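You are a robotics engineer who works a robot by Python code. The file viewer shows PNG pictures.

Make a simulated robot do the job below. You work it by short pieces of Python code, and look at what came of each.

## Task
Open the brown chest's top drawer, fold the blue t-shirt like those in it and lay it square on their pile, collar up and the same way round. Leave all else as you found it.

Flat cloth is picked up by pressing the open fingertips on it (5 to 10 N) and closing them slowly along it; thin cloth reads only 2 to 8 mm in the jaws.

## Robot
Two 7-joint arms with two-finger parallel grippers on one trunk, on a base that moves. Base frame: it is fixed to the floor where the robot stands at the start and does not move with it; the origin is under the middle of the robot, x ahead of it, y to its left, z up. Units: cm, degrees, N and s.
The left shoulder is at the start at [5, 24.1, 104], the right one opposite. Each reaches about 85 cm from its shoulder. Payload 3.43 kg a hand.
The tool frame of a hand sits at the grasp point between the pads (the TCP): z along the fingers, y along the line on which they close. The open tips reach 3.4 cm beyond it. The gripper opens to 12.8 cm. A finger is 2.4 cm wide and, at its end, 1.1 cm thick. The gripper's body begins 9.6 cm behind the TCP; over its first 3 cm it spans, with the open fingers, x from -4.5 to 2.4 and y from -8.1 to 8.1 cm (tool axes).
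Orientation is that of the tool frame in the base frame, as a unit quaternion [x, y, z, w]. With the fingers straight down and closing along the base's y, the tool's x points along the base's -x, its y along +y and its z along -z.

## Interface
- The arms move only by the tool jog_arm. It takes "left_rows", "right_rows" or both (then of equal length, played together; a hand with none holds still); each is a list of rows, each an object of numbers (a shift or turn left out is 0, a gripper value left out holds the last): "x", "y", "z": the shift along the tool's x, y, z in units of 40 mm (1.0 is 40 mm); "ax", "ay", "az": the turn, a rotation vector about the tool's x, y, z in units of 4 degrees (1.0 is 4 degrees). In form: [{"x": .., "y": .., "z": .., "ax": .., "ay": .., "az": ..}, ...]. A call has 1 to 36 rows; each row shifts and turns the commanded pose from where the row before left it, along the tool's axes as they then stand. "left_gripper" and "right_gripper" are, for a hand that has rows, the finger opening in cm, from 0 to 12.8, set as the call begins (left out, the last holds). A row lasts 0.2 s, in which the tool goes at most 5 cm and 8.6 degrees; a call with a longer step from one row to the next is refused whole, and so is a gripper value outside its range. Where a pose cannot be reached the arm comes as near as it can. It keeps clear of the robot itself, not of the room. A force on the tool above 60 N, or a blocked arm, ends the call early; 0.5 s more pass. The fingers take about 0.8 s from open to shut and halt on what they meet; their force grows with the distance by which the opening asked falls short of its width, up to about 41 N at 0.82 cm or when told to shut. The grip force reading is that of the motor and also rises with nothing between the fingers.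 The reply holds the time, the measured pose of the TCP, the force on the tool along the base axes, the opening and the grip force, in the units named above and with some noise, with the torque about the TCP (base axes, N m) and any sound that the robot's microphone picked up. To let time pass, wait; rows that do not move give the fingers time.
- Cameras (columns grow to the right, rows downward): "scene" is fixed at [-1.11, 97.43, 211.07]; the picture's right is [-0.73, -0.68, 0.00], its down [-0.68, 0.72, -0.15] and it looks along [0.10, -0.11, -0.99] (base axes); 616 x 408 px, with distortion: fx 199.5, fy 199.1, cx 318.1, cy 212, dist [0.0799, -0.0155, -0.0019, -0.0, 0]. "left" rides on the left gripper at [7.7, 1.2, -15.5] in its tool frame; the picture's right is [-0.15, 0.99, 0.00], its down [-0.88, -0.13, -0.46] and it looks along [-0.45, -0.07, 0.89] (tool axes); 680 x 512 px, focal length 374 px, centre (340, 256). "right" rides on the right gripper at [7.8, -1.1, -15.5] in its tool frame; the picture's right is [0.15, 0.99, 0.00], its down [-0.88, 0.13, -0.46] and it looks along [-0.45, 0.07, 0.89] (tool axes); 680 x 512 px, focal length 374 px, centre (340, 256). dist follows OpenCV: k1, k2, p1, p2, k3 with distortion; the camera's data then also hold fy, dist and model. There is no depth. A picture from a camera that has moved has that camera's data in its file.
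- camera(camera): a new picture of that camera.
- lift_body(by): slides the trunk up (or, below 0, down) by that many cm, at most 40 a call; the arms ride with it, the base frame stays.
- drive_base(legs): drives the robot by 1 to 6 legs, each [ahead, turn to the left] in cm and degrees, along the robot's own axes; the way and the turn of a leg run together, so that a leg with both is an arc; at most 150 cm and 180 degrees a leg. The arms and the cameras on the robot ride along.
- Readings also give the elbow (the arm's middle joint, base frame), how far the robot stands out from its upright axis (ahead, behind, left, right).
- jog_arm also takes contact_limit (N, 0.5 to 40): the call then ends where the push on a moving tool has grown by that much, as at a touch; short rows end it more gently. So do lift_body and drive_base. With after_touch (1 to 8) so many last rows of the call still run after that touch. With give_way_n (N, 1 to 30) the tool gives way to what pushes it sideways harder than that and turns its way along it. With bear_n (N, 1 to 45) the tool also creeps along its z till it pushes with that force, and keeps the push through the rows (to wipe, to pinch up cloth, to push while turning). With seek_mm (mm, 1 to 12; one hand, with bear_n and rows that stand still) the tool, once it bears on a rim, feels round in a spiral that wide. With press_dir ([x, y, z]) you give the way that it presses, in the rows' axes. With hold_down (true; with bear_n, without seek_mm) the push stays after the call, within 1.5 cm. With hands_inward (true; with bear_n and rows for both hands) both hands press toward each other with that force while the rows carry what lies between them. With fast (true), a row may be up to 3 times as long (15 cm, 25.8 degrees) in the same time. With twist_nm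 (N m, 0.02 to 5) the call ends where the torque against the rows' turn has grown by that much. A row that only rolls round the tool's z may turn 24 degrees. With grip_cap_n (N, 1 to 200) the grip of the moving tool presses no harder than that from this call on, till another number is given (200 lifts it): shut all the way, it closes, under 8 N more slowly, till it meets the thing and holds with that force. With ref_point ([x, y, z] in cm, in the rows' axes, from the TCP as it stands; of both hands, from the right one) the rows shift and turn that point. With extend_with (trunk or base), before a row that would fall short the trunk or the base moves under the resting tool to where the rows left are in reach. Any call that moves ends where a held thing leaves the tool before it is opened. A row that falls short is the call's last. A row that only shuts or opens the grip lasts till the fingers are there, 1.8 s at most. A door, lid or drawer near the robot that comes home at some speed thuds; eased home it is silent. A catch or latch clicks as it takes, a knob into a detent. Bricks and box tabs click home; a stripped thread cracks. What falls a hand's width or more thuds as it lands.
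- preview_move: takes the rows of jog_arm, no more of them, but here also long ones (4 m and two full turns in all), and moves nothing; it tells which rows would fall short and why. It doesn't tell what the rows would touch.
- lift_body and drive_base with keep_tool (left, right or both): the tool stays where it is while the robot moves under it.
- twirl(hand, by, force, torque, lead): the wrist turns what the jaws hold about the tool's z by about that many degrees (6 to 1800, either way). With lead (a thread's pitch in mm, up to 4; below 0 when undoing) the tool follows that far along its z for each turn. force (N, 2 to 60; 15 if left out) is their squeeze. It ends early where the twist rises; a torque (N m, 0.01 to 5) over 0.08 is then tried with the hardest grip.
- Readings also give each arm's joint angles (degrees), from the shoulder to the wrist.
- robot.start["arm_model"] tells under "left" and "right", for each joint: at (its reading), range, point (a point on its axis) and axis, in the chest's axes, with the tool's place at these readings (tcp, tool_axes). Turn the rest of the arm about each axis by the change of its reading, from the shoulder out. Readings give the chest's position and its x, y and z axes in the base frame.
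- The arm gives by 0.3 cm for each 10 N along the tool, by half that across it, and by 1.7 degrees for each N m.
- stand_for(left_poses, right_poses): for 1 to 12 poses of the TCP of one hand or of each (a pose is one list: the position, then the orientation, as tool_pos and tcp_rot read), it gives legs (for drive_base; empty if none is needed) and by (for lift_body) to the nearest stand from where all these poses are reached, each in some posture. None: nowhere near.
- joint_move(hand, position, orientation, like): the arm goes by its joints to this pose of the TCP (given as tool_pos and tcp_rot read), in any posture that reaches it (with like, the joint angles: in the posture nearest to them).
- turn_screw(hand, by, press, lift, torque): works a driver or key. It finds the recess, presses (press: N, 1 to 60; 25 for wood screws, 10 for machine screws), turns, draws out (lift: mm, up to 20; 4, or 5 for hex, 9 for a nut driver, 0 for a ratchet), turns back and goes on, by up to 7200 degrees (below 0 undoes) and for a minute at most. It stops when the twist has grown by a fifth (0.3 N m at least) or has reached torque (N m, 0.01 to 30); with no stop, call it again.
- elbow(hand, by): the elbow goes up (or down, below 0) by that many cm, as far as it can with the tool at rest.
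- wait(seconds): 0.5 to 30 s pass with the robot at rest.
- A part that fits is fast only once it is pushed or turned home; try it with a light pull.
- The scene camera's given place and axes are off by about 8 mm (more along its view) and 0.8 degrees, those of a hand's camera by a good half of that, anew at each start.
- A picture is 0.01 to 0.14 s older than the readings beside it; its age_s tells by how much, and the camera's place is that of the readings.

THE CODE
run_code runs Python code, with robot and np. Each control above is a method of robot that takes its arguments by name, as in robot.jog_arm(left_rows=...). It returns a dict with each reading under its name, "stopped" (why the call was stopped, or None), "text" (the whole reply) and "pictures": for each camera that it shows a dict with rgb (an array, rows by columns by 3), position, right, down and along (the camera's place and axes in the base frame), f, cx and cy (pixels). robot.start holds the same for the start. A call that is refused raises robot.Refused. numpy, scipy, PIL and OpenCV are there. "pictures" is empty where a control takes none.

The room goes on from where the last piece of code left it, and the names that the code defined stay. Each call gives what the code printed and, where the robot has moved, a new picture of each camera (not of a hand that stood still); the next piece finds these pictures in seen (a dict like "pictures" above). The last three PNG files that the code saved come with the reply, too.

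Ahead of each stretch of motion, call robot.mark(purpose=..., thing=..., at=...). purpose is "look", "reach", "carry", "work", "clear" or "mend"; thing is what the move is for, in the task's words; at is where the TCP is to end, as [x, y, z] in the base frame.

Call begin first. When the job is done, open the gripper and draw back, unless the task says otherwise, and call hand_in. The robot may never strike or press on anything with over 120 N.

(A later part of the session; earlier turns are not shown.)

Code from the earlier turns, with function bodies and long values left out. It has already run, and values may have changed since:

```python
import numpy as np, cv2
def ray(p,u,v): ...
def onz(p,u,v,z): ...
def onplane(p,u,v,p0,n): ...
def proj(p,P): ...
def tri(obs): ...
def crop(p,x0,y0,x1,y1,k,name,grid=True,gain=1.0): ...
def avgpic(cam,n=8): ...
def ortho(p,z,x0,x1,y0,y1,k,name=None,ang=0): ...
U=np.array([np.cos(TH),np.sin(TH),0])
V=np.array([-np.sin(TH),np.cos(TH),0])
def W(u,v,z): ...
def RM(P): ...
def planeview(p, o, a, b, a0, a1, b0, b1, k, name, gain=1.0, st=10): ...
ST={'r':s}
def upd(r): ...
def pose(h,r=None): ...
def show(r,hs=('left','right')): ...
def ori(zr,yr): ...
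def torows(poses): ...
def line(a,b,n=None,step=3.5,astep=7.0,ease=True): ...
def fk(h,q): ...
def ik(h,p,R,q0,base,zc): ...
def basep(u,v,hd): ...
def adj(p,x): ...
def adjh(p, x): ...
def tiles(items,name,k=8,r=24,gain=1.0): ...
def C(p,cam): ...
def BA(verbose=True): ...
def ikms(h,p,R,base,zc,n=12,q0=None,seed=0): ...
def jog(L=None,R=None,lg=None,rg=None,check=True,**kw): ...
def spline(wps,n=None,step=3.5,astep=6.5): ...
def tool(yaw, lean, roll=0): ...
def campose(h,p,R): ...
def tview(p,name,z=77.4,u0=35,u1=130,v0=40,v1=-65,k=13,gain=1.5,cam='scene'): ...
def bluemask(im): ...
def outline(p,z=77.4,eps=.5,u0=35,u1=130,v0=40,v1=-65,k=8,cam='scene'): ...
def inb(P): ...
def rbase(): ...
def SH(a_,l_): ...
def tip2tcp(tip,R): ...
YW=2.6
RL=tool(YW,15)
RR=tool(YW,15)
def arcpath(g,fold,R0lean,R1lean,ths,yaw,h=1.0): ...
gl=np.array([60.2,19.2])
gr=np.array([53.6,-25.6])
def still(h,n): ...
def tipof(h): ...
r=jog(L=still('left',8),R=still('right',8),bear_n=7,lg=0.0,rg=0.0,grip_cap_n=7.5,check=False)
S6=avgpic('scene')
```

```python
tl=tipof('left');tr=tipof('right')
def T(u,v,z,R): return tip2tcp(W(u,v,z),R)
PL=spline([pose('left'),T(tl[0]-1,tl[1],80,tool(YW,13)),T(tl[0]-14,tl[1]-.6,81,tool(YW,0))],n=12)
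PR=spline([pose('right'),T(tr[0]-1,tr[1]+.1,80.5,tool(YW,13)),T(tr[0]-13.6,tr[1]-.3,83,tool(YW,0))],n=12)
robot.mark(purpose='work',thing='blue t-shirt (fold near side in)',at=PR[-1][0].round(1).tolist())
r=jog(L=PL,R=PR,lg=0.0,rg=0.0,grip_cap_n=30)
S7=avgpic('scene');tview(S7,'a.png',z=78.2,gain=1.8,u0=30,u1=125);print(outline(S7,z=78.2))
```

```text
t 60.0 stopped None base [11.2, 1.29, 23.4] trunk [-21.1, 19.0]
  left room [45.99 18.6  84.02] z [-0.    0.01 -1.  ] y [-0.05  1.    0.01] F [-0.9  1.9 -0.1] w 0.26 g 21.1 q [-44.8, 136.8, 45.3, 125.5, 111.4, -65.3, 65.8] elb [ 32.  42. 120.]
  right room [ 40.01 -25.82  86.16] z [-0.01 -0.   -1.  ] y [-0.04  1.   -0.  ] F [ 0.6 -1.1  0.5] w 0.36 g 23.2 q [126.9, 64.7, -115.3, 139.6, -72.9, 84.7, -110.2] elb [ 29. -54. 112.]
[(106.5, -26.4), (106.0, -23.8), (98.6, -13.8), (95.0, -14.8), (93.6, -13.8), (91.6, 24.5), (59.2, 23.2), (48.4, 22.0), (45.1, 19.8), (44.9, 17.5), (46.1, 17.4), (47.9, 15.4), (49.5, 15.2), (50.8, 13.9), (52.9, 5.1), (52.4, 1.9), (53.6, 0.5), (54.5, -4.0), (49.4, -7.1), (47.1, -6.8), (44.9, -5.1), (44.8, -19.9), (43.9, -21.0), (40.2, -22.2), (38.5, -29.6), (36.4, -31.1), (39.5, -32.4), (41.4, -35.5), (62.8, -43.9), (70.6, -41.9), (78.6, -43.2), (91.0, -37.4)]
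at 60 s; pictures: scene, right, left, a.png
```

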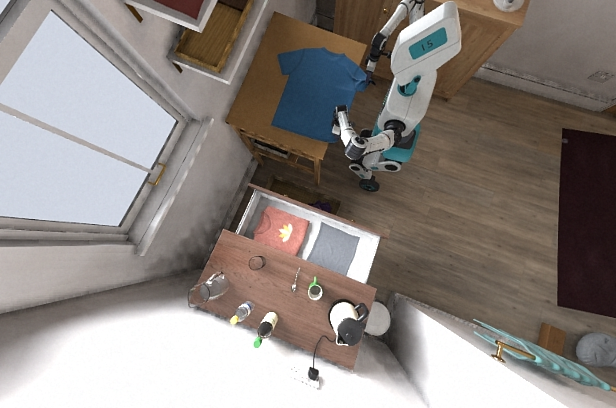

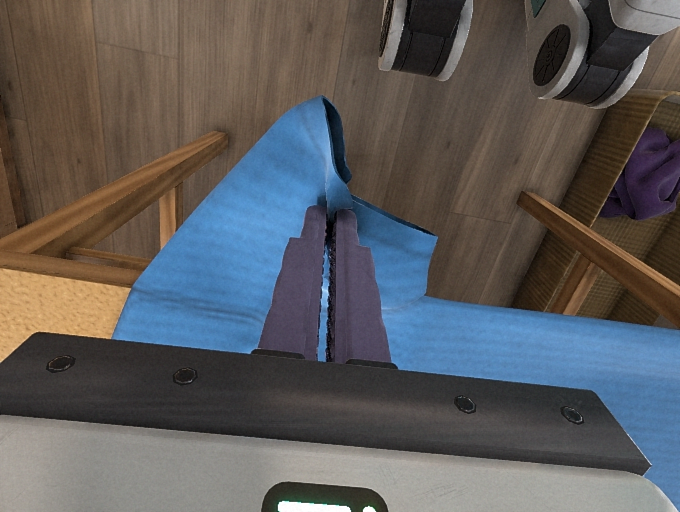

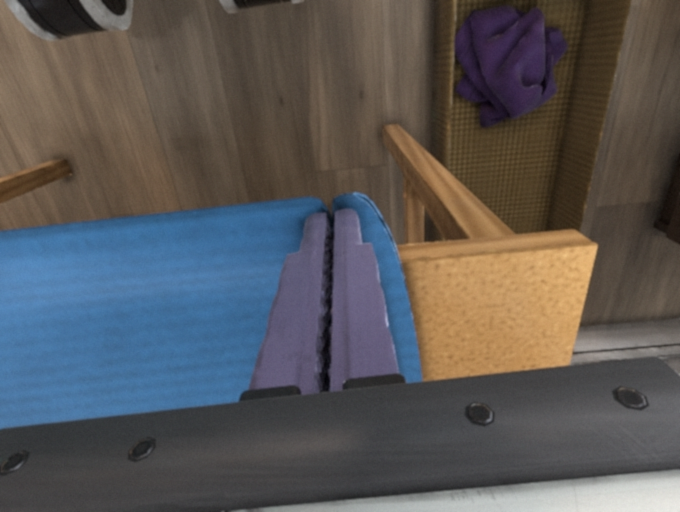

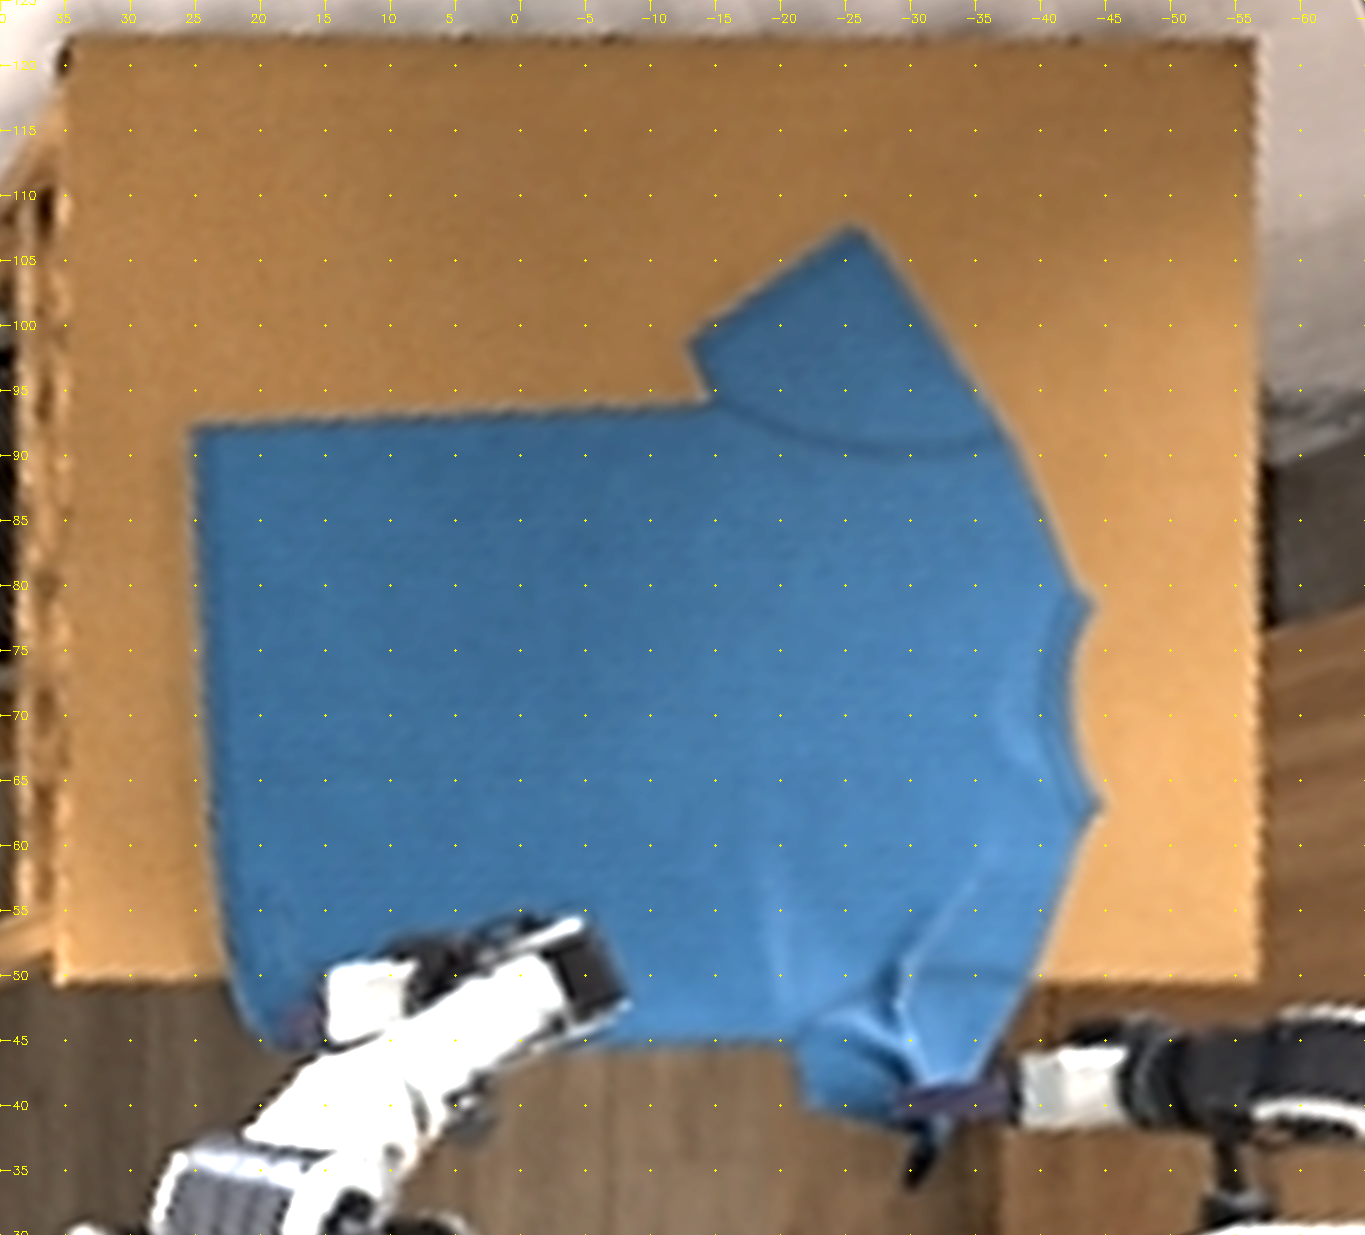

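```python
def arcpose(fu,v,r_,th,lean,hk=.86,z0=78.6,yaw=YW,sg=1):
    t=np.radians(th);du=-sg*r_*np.cos(t)
    return T(fu+du,v+.043*du,z0+hk*r_*np.sin(t),tool(yaw,lean))
ths=np.linspace(15,90,9)[1:]
PL=[pose('left')]+[arcpose(53.9,18.9,8.9,t,-20*(t-15)/75) for t in ths]
PR=[pose('right')]+[arcpose(55.9,-25.05,17.0,t,-20*(t-15)/75) for t in ths]
for h,Pp,fu,v,r_ in (('left',PL,53.9,18.9,8.9),('right',PR,55.9,-25.05,17.4)):
    q=np.array(ST['r'][h+'_joint angles'])
    for b,pp in ((basep(11,-3,1.4),Pp[-1]),(basep(32,-2.5,1.4),Pp[-1]),(basep(32,-2.5,1.4),arcpose(fu,v,r_,172,-35)),(basep(32,-2.5,1.4),arcpose(fu,v,r_,172,-50))):
        q,e=ik(h,*pp,q,b,104);print(h,q.round(0),round(e,2))
r=jog(L=PL,R=PR)
```

```text
left [-64. 145.  64.  84. 126. -96.  44.] 0.37
left [-52. 124.  65. 133. 130. -88.  71.] 0.0
left [-64. 142.  50. 101. 135. -88.  47.] 0.0
left [-64. 145.  43.  94. 145. -91.  38.] 2.83
right [ 117.   34. -108.   75.  -55.  110. -140.] 0.0
right [ 131.   58. -105.  126.  -43.  103. -112.] 0.0
right [ 102.   32. -114.   74.  -54.  105. -143.] 0.0
right [ 103.   16. -138.   52.  -33.  113. -160.] 0.0
t 62.3 stopped None base [11.2, 1.29, 23.4] trunk [-21.1, 19.0]
  left room [55.09 18.97 89.49] z [-0.34 -0.02 -0.94] y [-0.05  1.   -0.  ] F [-2.6  2.1 -0.6] w 0.26 g 22.1 q [-66.2, 146.7, 66.7, 81.0, 125.0, -98.5, 43.8] elb [ 39.  38. 114.]
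  right room [ 56.87 -24.98  96.49] z [-0.34 -0.02 -0.94] y [-0.06  1.    0.  ] F [-0.5 -0.7 -1.3] w 0.36 g 22.5 q [120.0, 33.8, -112.2, 74.9, -53.2, 108.1, -142.6] elb [ 40. -42. 117.]
at 62 s; pictures: scene, right, left
```

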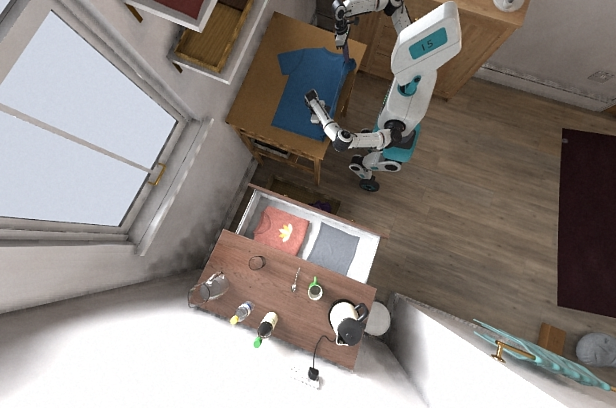

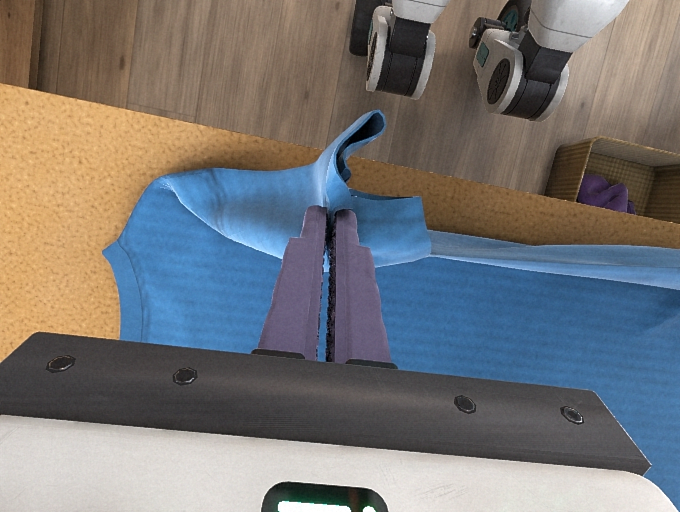

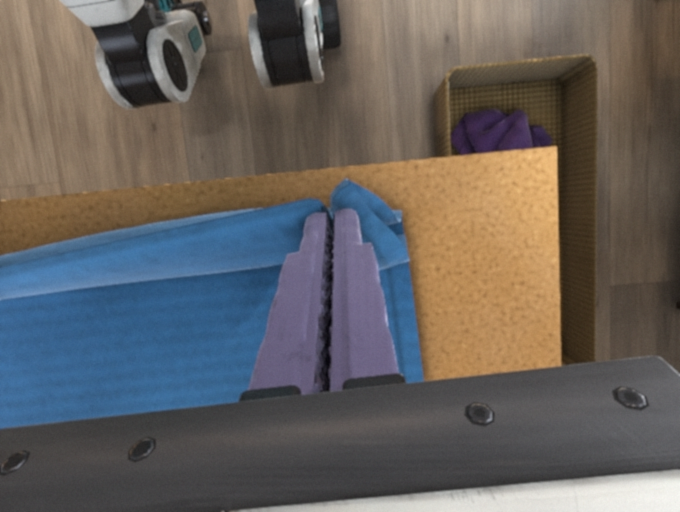

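```python
r=upd(robot.drive_base(legs=[[20.5,0]],keep_tool='both'));show(r);print(rbase())
S8=avgpic('scene');tview(S8,'a.png',z=78.2,gain=1.8,u0=30,u1=125);print(outline(S8,z=78.2))
```

```text
t 67.9 stopped None base [30.04, 9.67, 23.8] trunk [-21.1, 19.0]
  left room [55.39 18.96 89.42] z [-0.34 -0.02 -0.94] y [-0.05  1.   -0.  ] F [-0.9  1.2 -0.7] w 0.26 g 21.9 q [-53.5, 125.6, 66.4, 131.0, 129.1, -88.6, 70.4] elb [ 51.  47. 115.]
  right room [ 57.19 -25.    96.47] z [-0.33 -0.01 -0.94] y [-0.05  1.    0.  ] F [ 1.2 -0.7  0.1] w 0.36 g 23.0 q [133.7, 58.2, -108.5, 125.0, -43.1, 101.9, -115.0] elb [ 51. -51. 116.]
[31.47504875 -2.28731419  1.8       ]
[(106.6, -26.2), (106.1, -24.0), (99.0, -14.0), (97.9, -13.6), (94.4, -14.8), (93.5, -13.4), (92.0, 23.0), (91.4, 24.6), (68.5, 23.6), (72.5, 8.5), (78.6, -4.2), (78.5, -7.0), (73.5, -10.8), (71.4, -9.8), (67.8, -4.6), (64.5, -5.5), (61.8, -2.1), (59.6, -2.6), (58.0, -1.6), (58.2, 0.6), (61.6, 1.4), (62.0, 2.6), (61.2, 5.1), (55.5, 13.9), (56.8, 14.5), (59.2, 12.5), (61.4, 12.1), (62.1, 13.1), (58.5, 20.6), (56.5, 20.6), (52.9, 16.0), (53.0, 9.2), (56.1, -17.9), (56.1, -29.6), (55.4, -33.1), (53.4, -35.1), (52.4, -37.5), (52.9, -38.5), (58.0, -42.2), (59.0, -42.4), (59.8, -41.1), (62.6, -43.9), (71.4, -41.8), (78.5, -43.2), (91.6, -37.0)]
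at 68 s; pictures: scene, right, left, a.png
```

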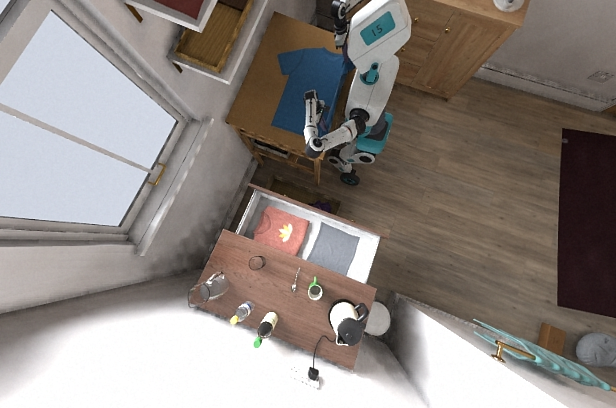

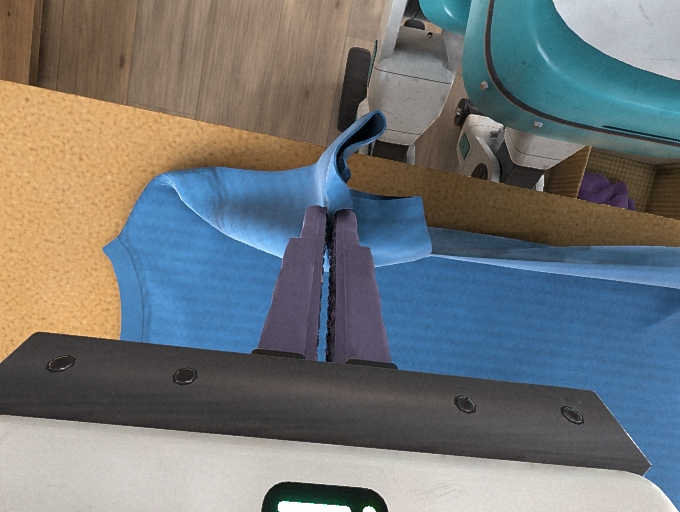

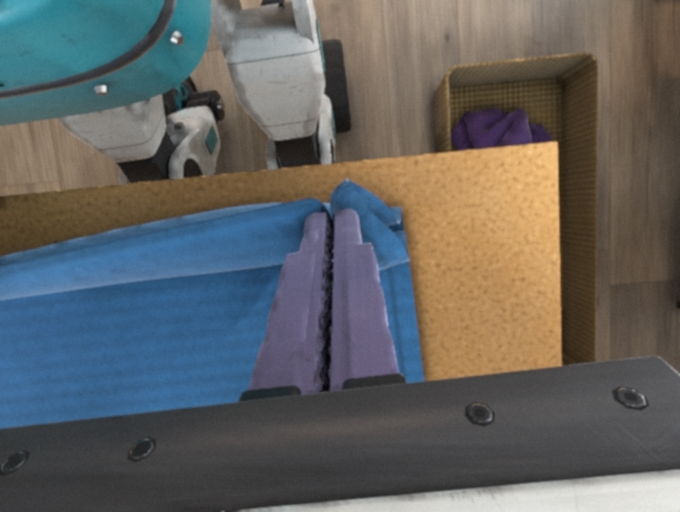

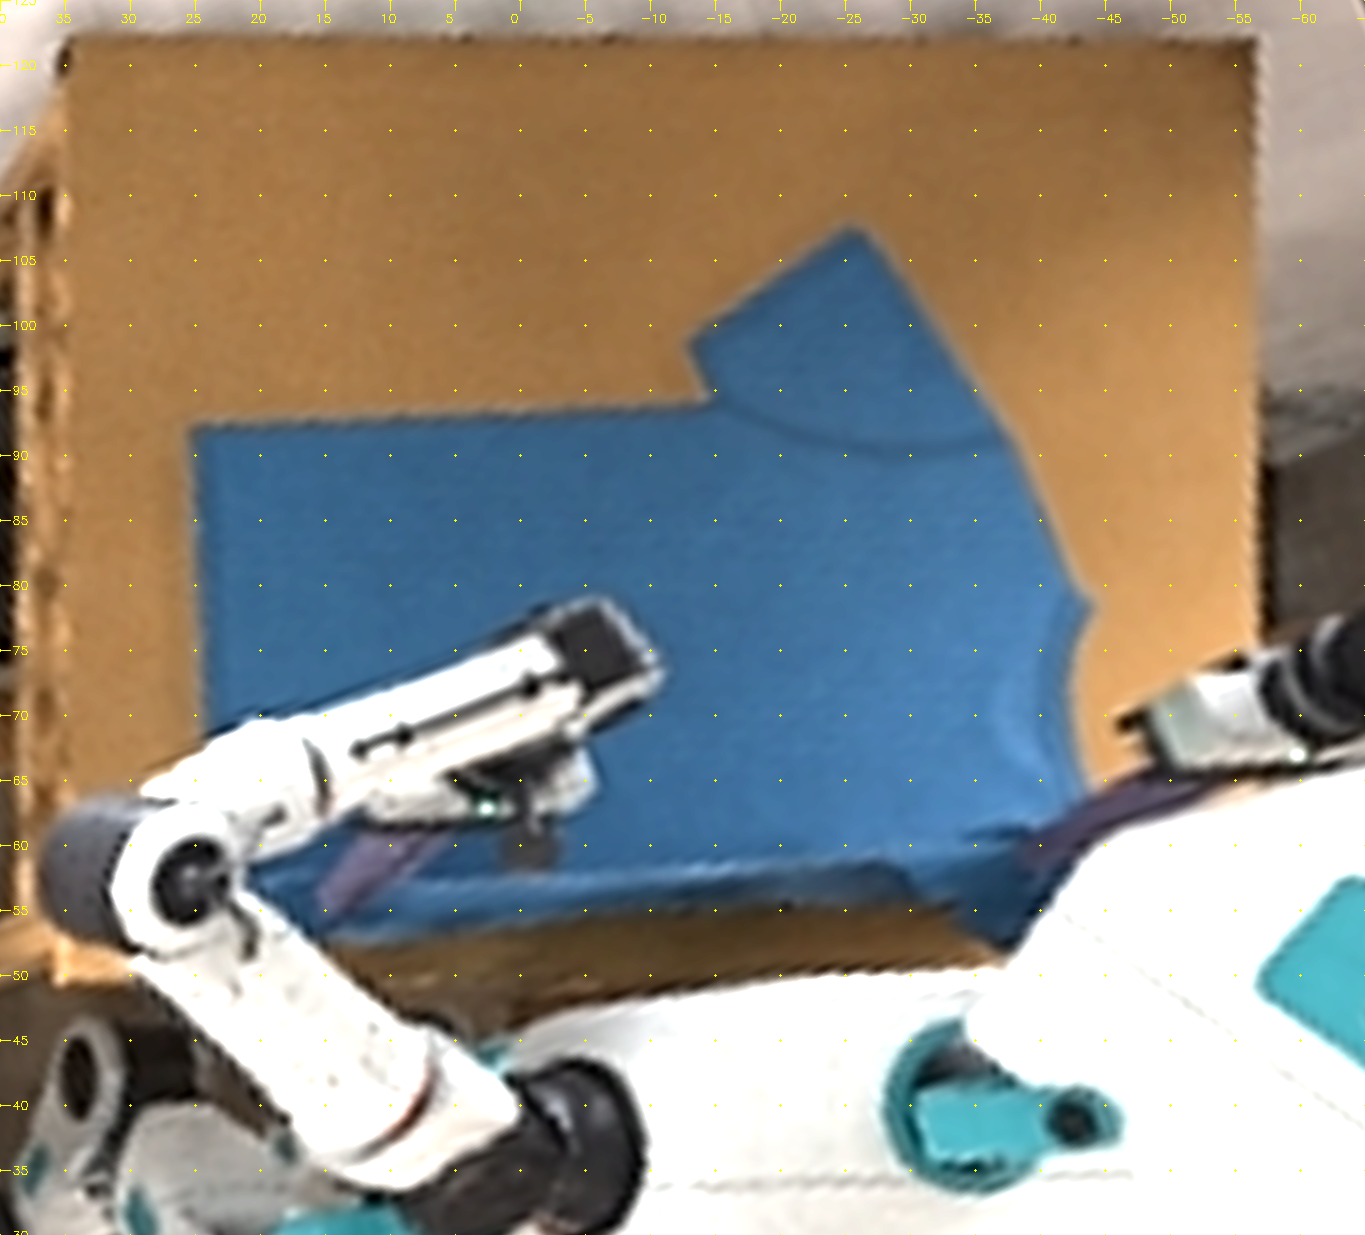

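```python
ths=np.array([100,112,124,136,147,157,165,171.])
for le in (-50,-45,-40,-35):
    PL=[pose('left')]+[arcpose(54.1,18.9,9.2,t,-20+(le+20)*(t-90)/81,hk=.86,z0=78.6+.7*(t-90)/81) for t in ths]
    PR=[pose('right')]+[arcpose(56.1,-25.05,17.5,t,-20+(le+20)*(t-90)/81,hk=.84,z0=78.6-.3*(t-90)/81) for t in ths]
    t=robot.preview_move(left_rows=torows(PL),right_rows=torows(PR))['text'];print(le,t[:200])
    if 'short' not in t: break
r=jog(L=PL,R=PR);print(tipof('left'),tipof('right'))
S9=avgpic('scene');tview(S9,'a.png',z=78.7,gain=1.8,u0=30,u1=125)
R9=avgpic('right',2);L9=avgpic('left',2)
planeview(C(L9,'left'),W(0,0,78.7),V,U,35,-15,44,74,16,'b.png',st=2);
planeview(C(R9,'right'),W(0,0,78.7),V,U,5,-55,44,80,16,'c.png',st=2);
```

```text
-50 left hand would fall short: row 6, 7, 8 (row 6: joint 1, 2 at its end (1 is at the shoulder); short by 0.4 cm and 1.0 degrees; another posture of the arm reaches the last pose; with extend_with the ro
-45 left hand would fall short: row 7, 8 (row 7: joint 1, 2 at its end (1 is at the shoulder); short by 0.5 cm and 1.0 degrees; another posture of the arm reaches the last pose; with extend_with the robot
-40 every row is in reach
t 70.4 stopped None base [30.04, 9.67, 23.8] trunk [-21.1, 19.0]
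  left room [65.31 19.4  83.18] z [-0.64 -0.03 -0.77] y [-0.05  1.    0.  ] F [-2.  -0.5 -1.3] w 0.26 g 22.1 q [-66.6, 146.3, 50.8, 93.0, 138.8, -92.9, 43.3] elb [ 60.  39. 114.]
  right room [ 75.52 -24.2   83.22] z [-0.64 -0.03 -0.77] y [-0.04  1.   -0.  ] F [-0.  -0.3 -1.1] w 0.36 g 23.2 q [100.6, 27.5, -116.7, 64.2, -50.9, 109.4, -148.0] elb [ 65. -38. 108.]
[63.14200698 19.29639948 80.56416824] [ 73.34616713 -24.30404896  80.60966725]
at 71 s; pictures: scene, right, left, a.png, b.png, c.png
```

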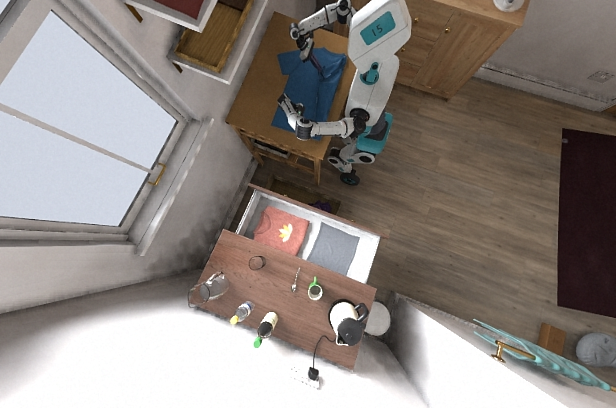

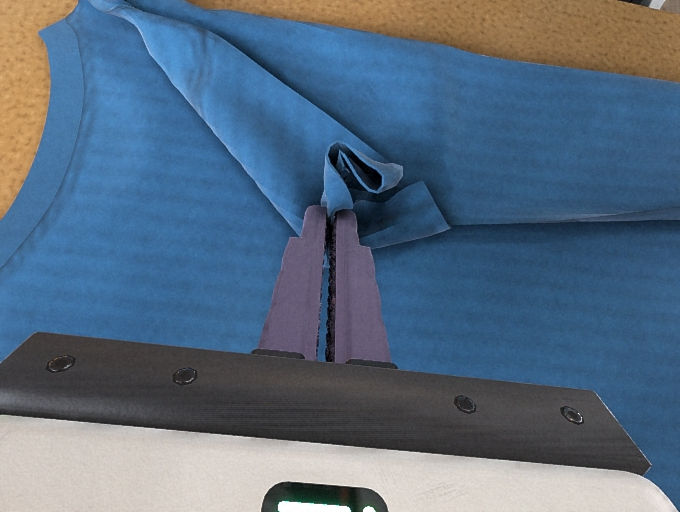

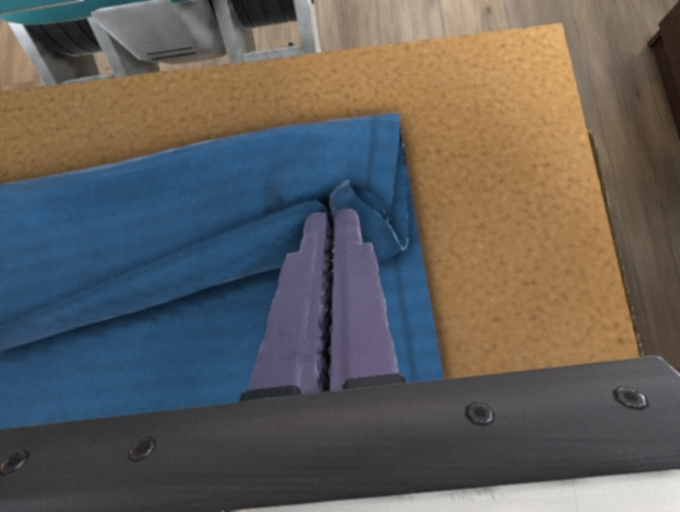

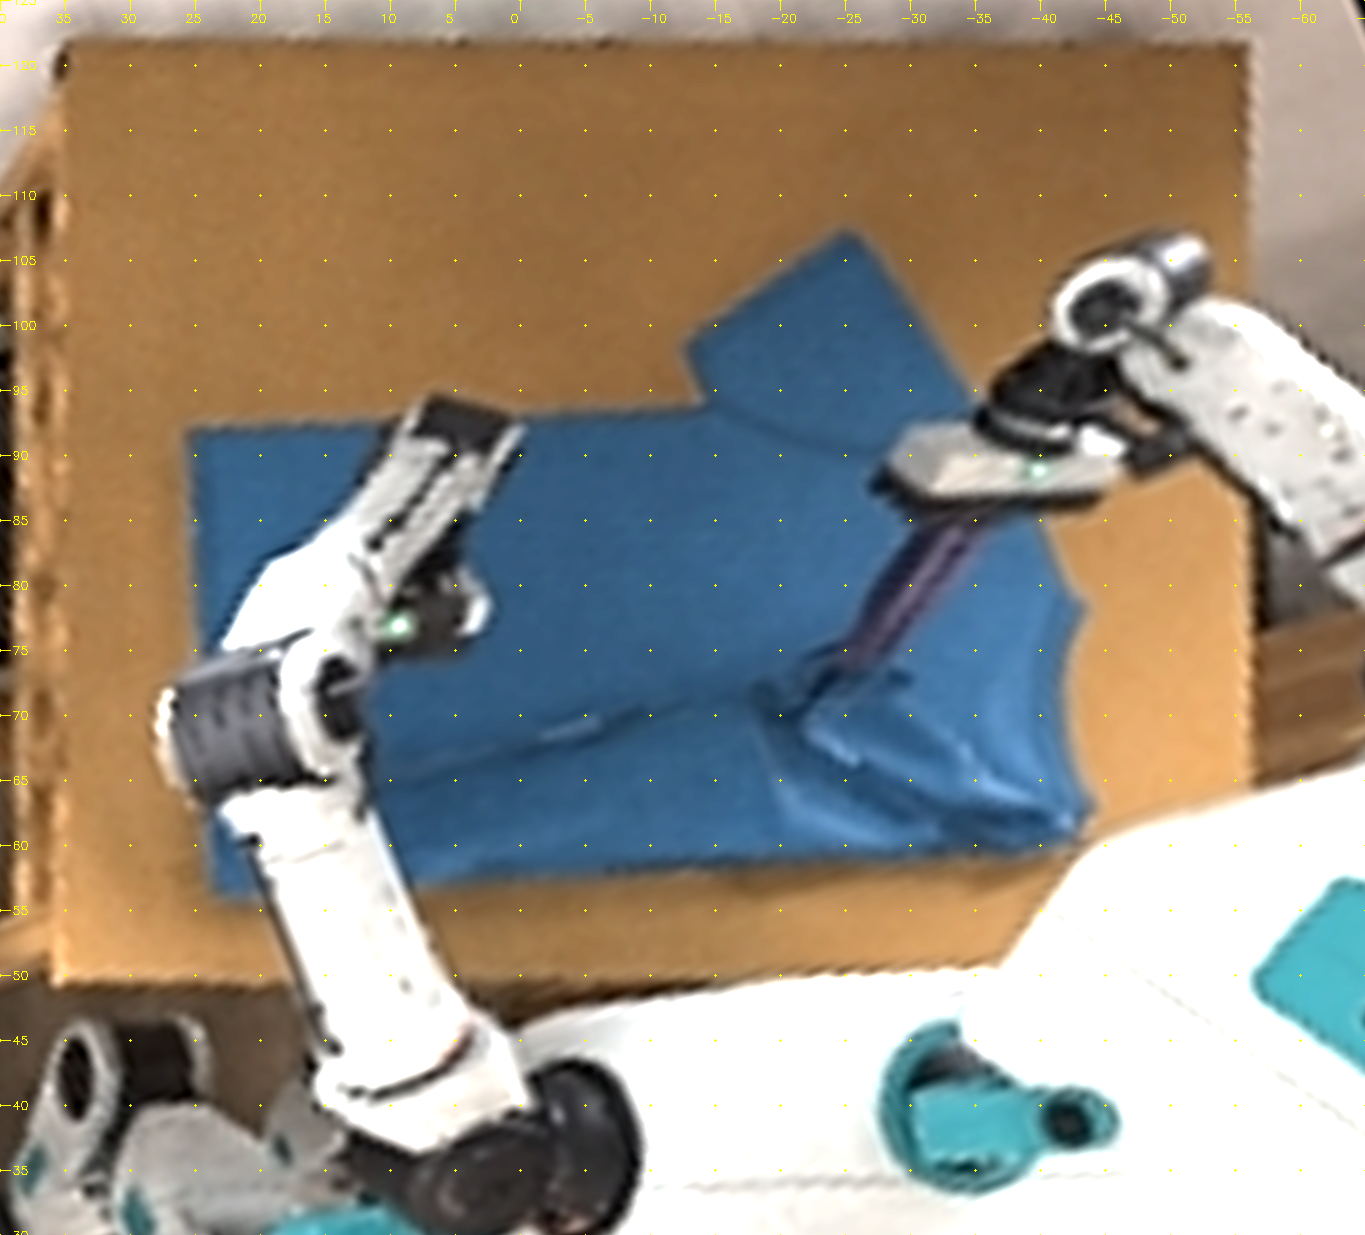

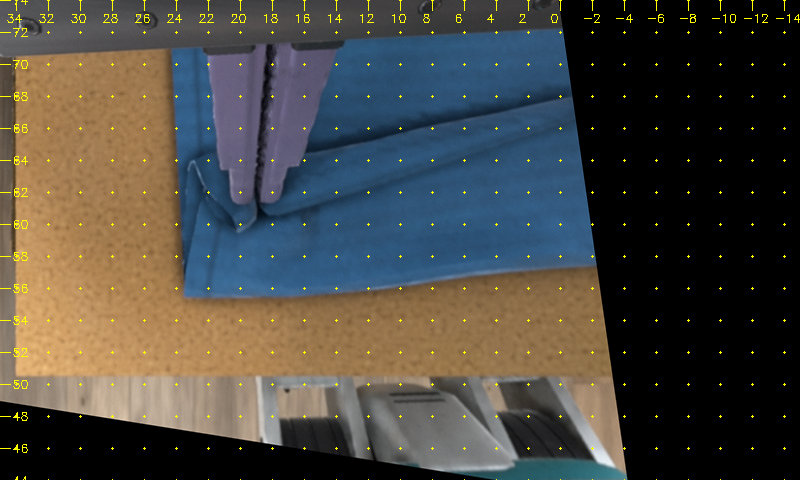

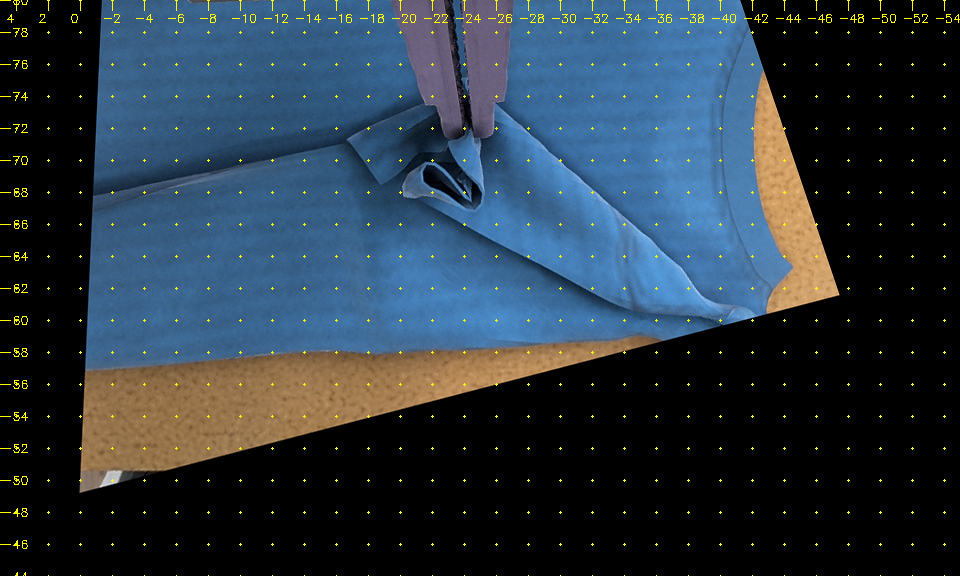

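```python
def Epose(fu,v,L_,th,lean,z0=78.5,yaw=YW,sg=1):
    # the finger edge where the cloth leaves runs on a circle round the fold line
    t=np.radians(th);du=-sg*L_*np.cos(t);R=tool(yaw,lean)
    E=W(fu+du,v+.043*du,z0+L_*np.sin(t))
    return tip2tcp(E+sg*R.apply([1.2,0,0]),R)
back=[160,145,128,110,92,76,66];fwd=[72,86,102,118,133,147,159,168,172]
def ln(t): return np.interp(t,[66,100,172],[-28,-38,-40])
PL=[pose('left')]+[Epose(54.2,18.9,np.interp(t,[66,172],[7.4,9.6]),t,ln(t)) for t in back]+[Epose(54.2,18.9,7.5,t,ln(t),z0=78.5+.3*(t>150)) for t in fwd]
PR=[pose('right')]+[Epose(56.3,-25.0,np.interp(t,[66,172],[14.3,17.8]),t,ln(t)) for t in back]+[Epose(56.3,-25.0,14.4,t,ln(t),z0=78.5-.4*(t>165)) for t in fwd]
print([round(float(np.linalg.norm(b[0]-a[0])),1) for a,b in zip(PR[:-1],PR[1:])])
robot.mark(purpose='mend',thing='blue t-shirt (near fold line)',at=PR[-1][0].round(1).tolist())
print(robot.preview_move(left_rows=torows(PL),right_rows=torows(PR))['text'])
```

```text
[4.9, 4.5, 5.0, 5.1, 5.0, 4.4, 2.7, 1.6, 3.8, 4.3, 4.0, 3.8, 3.5, 3.0, 2.7, 1.0]
every row is in reach
at 71 s; pictures: scene
```

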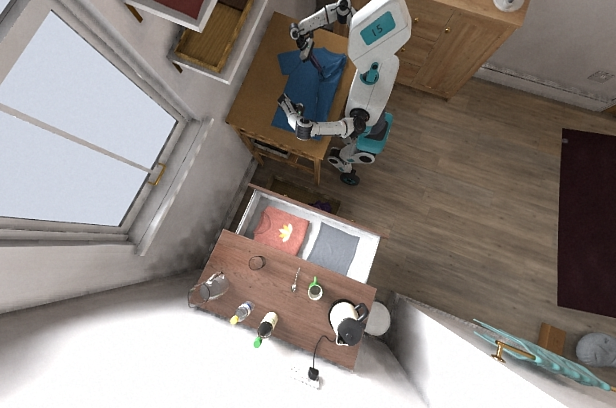

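```python
back=[163,152,140,127,114,101,88,76,68]
PL=[pose('left')]+[Epose(54.2,18.9,np.interp(t,[66,172],[7.4,9.6]),t,ln(t)) for t in back]
PR=[pose('right')]+[Epose(56.3,-25.0,np.interp(t,[66,172],[14.3,17.8]),t,ln(t)) for t in back]
r=jog(L=PL,R=PR);print(tipof('left'),tipof('right'))
S9=avgpic('scene');tview(S9,'a.png',z=78.2,gain=1.8,u0=30,u1=125)
R9=avgpic('right',2);L9=avgpic('left',2)
planeview(C(L9,'left'),W(0,0,78.3),V,U,35,-15,44,74,16,'b.png',st=2);
planeview(C(R9,'right'),W(0,0,78.3),V,U,5,-55,44,80,16,'c.png',st=2);
```

```text
t 72.8 stopped None base [30.05, 9.68, 23.8] trunk [-21.1, 19.0]
  left room [52.11 18.83 88.98] z [-0.48 -0.03 -0.87] y [-0.04  1.   -0.01] F [-1.2 -0.3 -0.7] w 0.26 g 22.1 q [-44.4, 130.0, 51.7, 131.8, 138.3, -83.5, 63.5] elb [ 51.  45. 118.]
  right room [ 51.6  -25.22  95.46] z [-0.48 -0.02 -0.88] y [-0.05  1.    0.  ] F [-0.3 -0.3 -2. ] w 0.36 g 23.0 q [133.1, 61.1, -109.9, 131.7, -36.4, 101.8, -110.9] elb [ 50. -52. 115.]
[50.46262535 18.74032187 86.00633459] [ 49.9726259  -25.28619163  92.47623696]
at 73 s; pictures: scene, right, left, a.png, b.png, c.png
```

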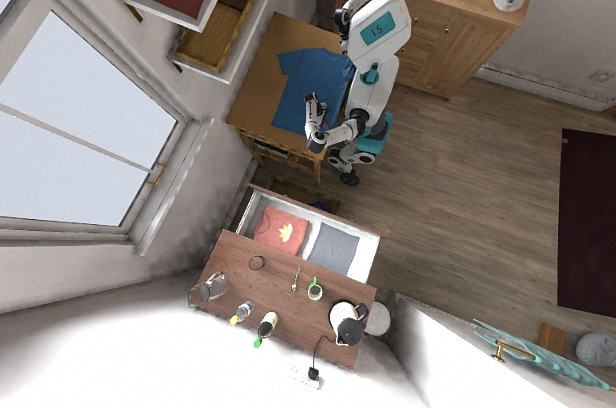

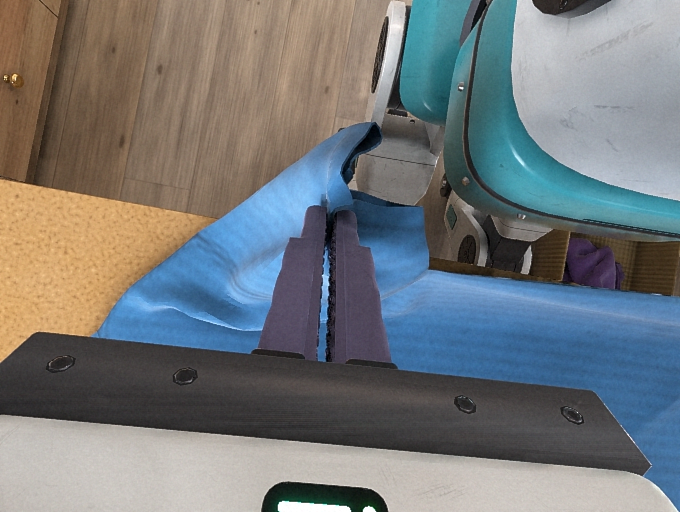

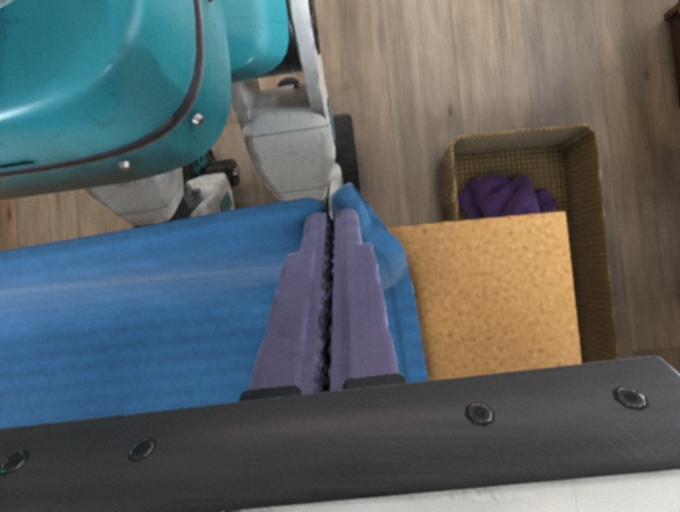

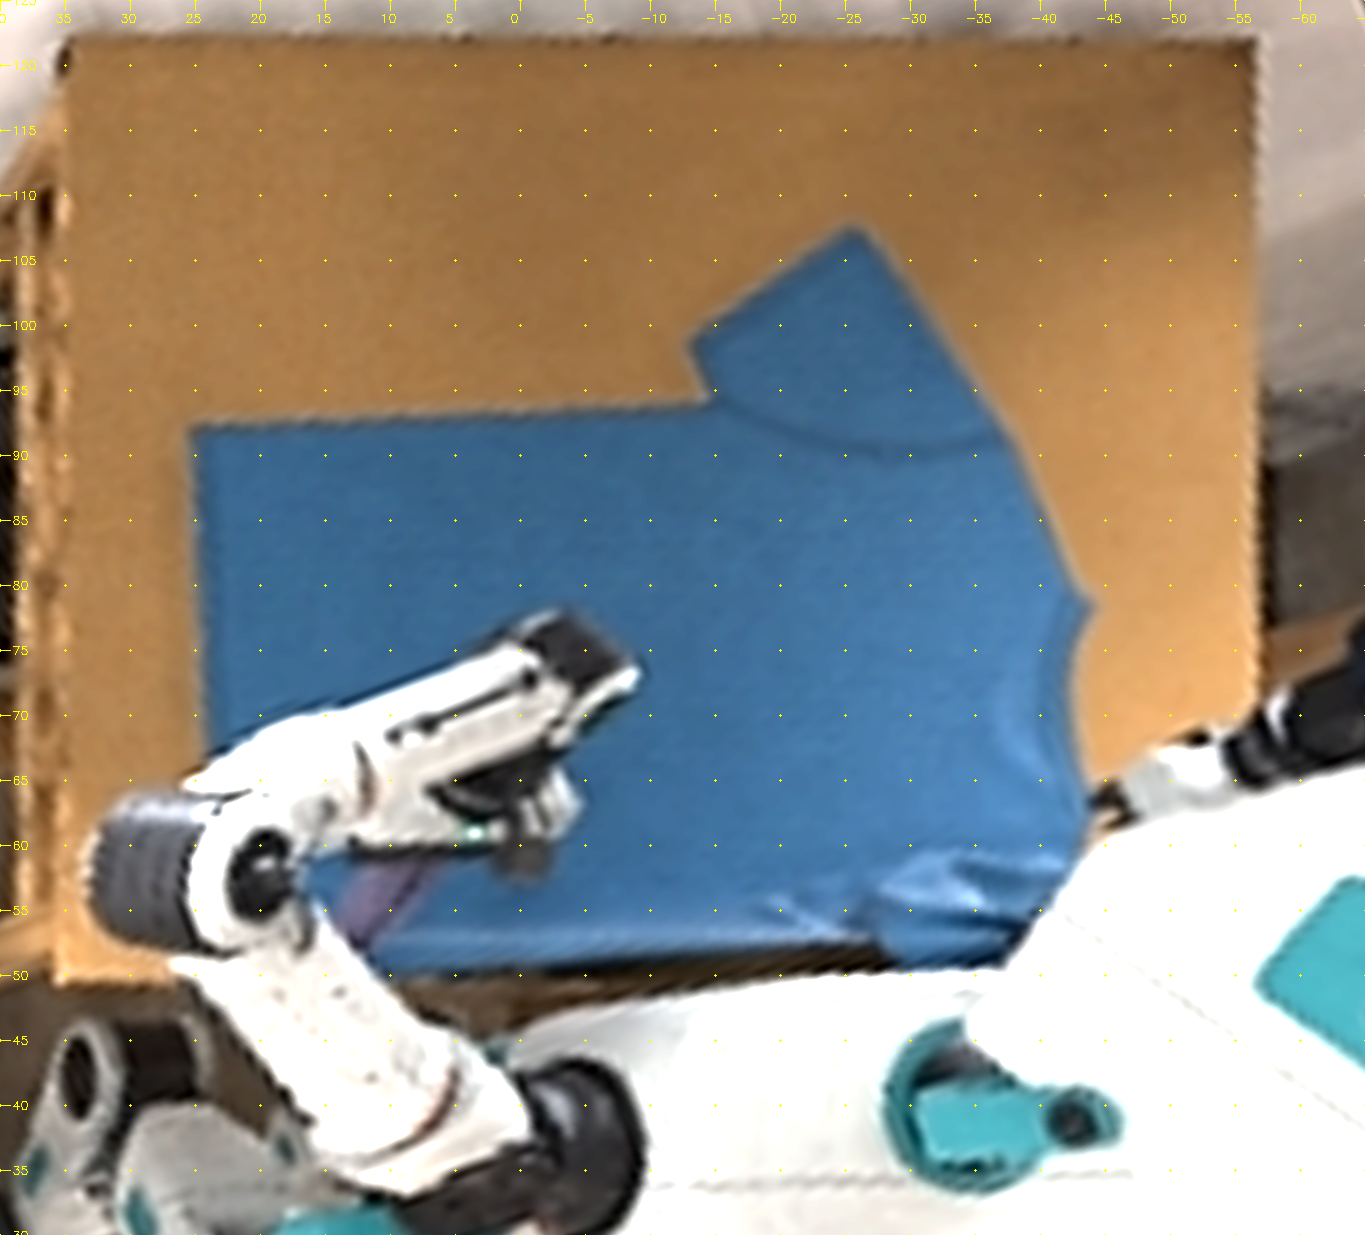

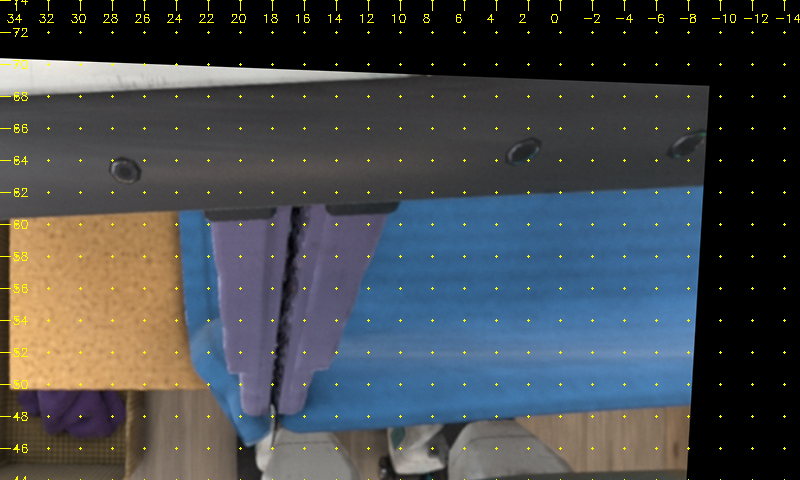

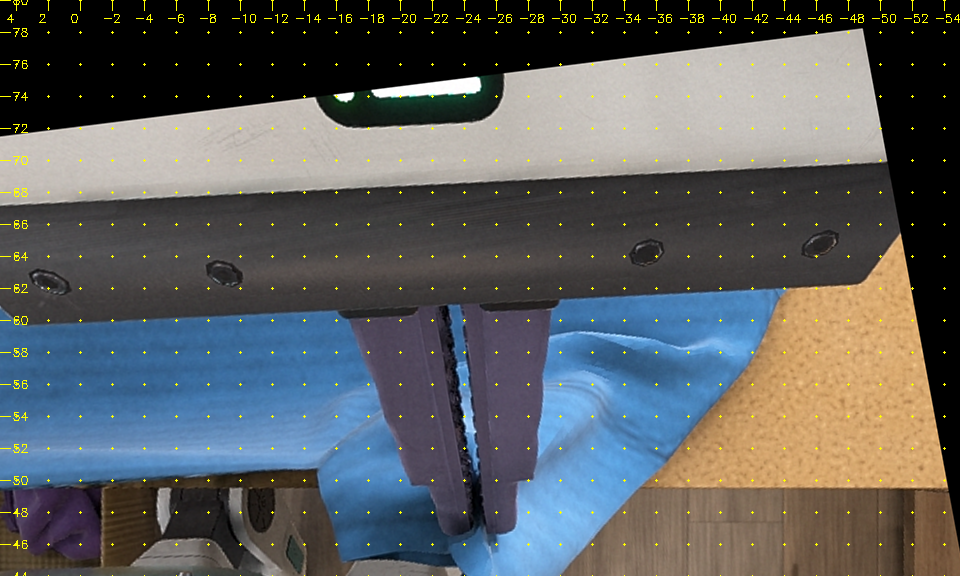

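```python
fwd=[78,91,104,117,130,142,153,162,169,172]
PL=[pose('left')]+[Epose(54.2,18.9,7.6,t,ln(t),z0=78.5+.3*(t>150)) for t in fwd]
PR=[pose('right')]+[Epose(56.2,-25.2,np.interp(t,[66,110,172],[14.8,15.0,14.2]),t,ln(t),z0=78.5-.4*(t>165)) for t in fwd]
r=jog(L=PL,R=PR);print(tipof('left'),tipof('right'))
def looks(z=78.5,lv=(35,-15,44,74),rv=(5,-55,44,80)):
    global Sx,Lx,Rx
    Sx=avgpic('scene');tview(Sx,'a.png',z=z,gain=1.8,u0=40,u1=115)
    Rx=avgpic('right',2);Lx=avgpic('left',2)
    planeview(C(Lx,'left'),W(0,0,z),V,U,*lv,16,'b.png',st=2)
    planeview(C(Rx,'right'),W(0,0,z),V,U,*rv,16,'c.png',st=2)
looks()
```

```text
t 75.6 stopped None base [30.04, 9.67, 23.8] trunk [-21.1, 19.0]
  left room [62.94 19.33 83.27] z [-0.64 -0.02 -0.77] y [-0.04  1.    0.01] F [-3.   1.3  0. ] w 0.26 g 21.7 q [-64.1, 144.4, 49.2, 99.3, 139.1, -90.4, 45.5] elb [ 59.  39. 114.]
  right room [ 71.48 -24.54  83.35] z [-0.64 -0.03 -0.77] y [-0.04  1.    0.  ] F [-0.8 -0.  -1.8] w 0.39 g 23.1 q [104.0, 34.0, -117.9, 78.5, -49.6, 105.1, -142.0] elb [ 64. -41. 110.]
[60.7703299  19.24441962 80.65677433] [ 69.30217832 -24.62858932  80.74425772]
at 76 s; pictures: scene, right, left, a.png, b.png, c.png
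```

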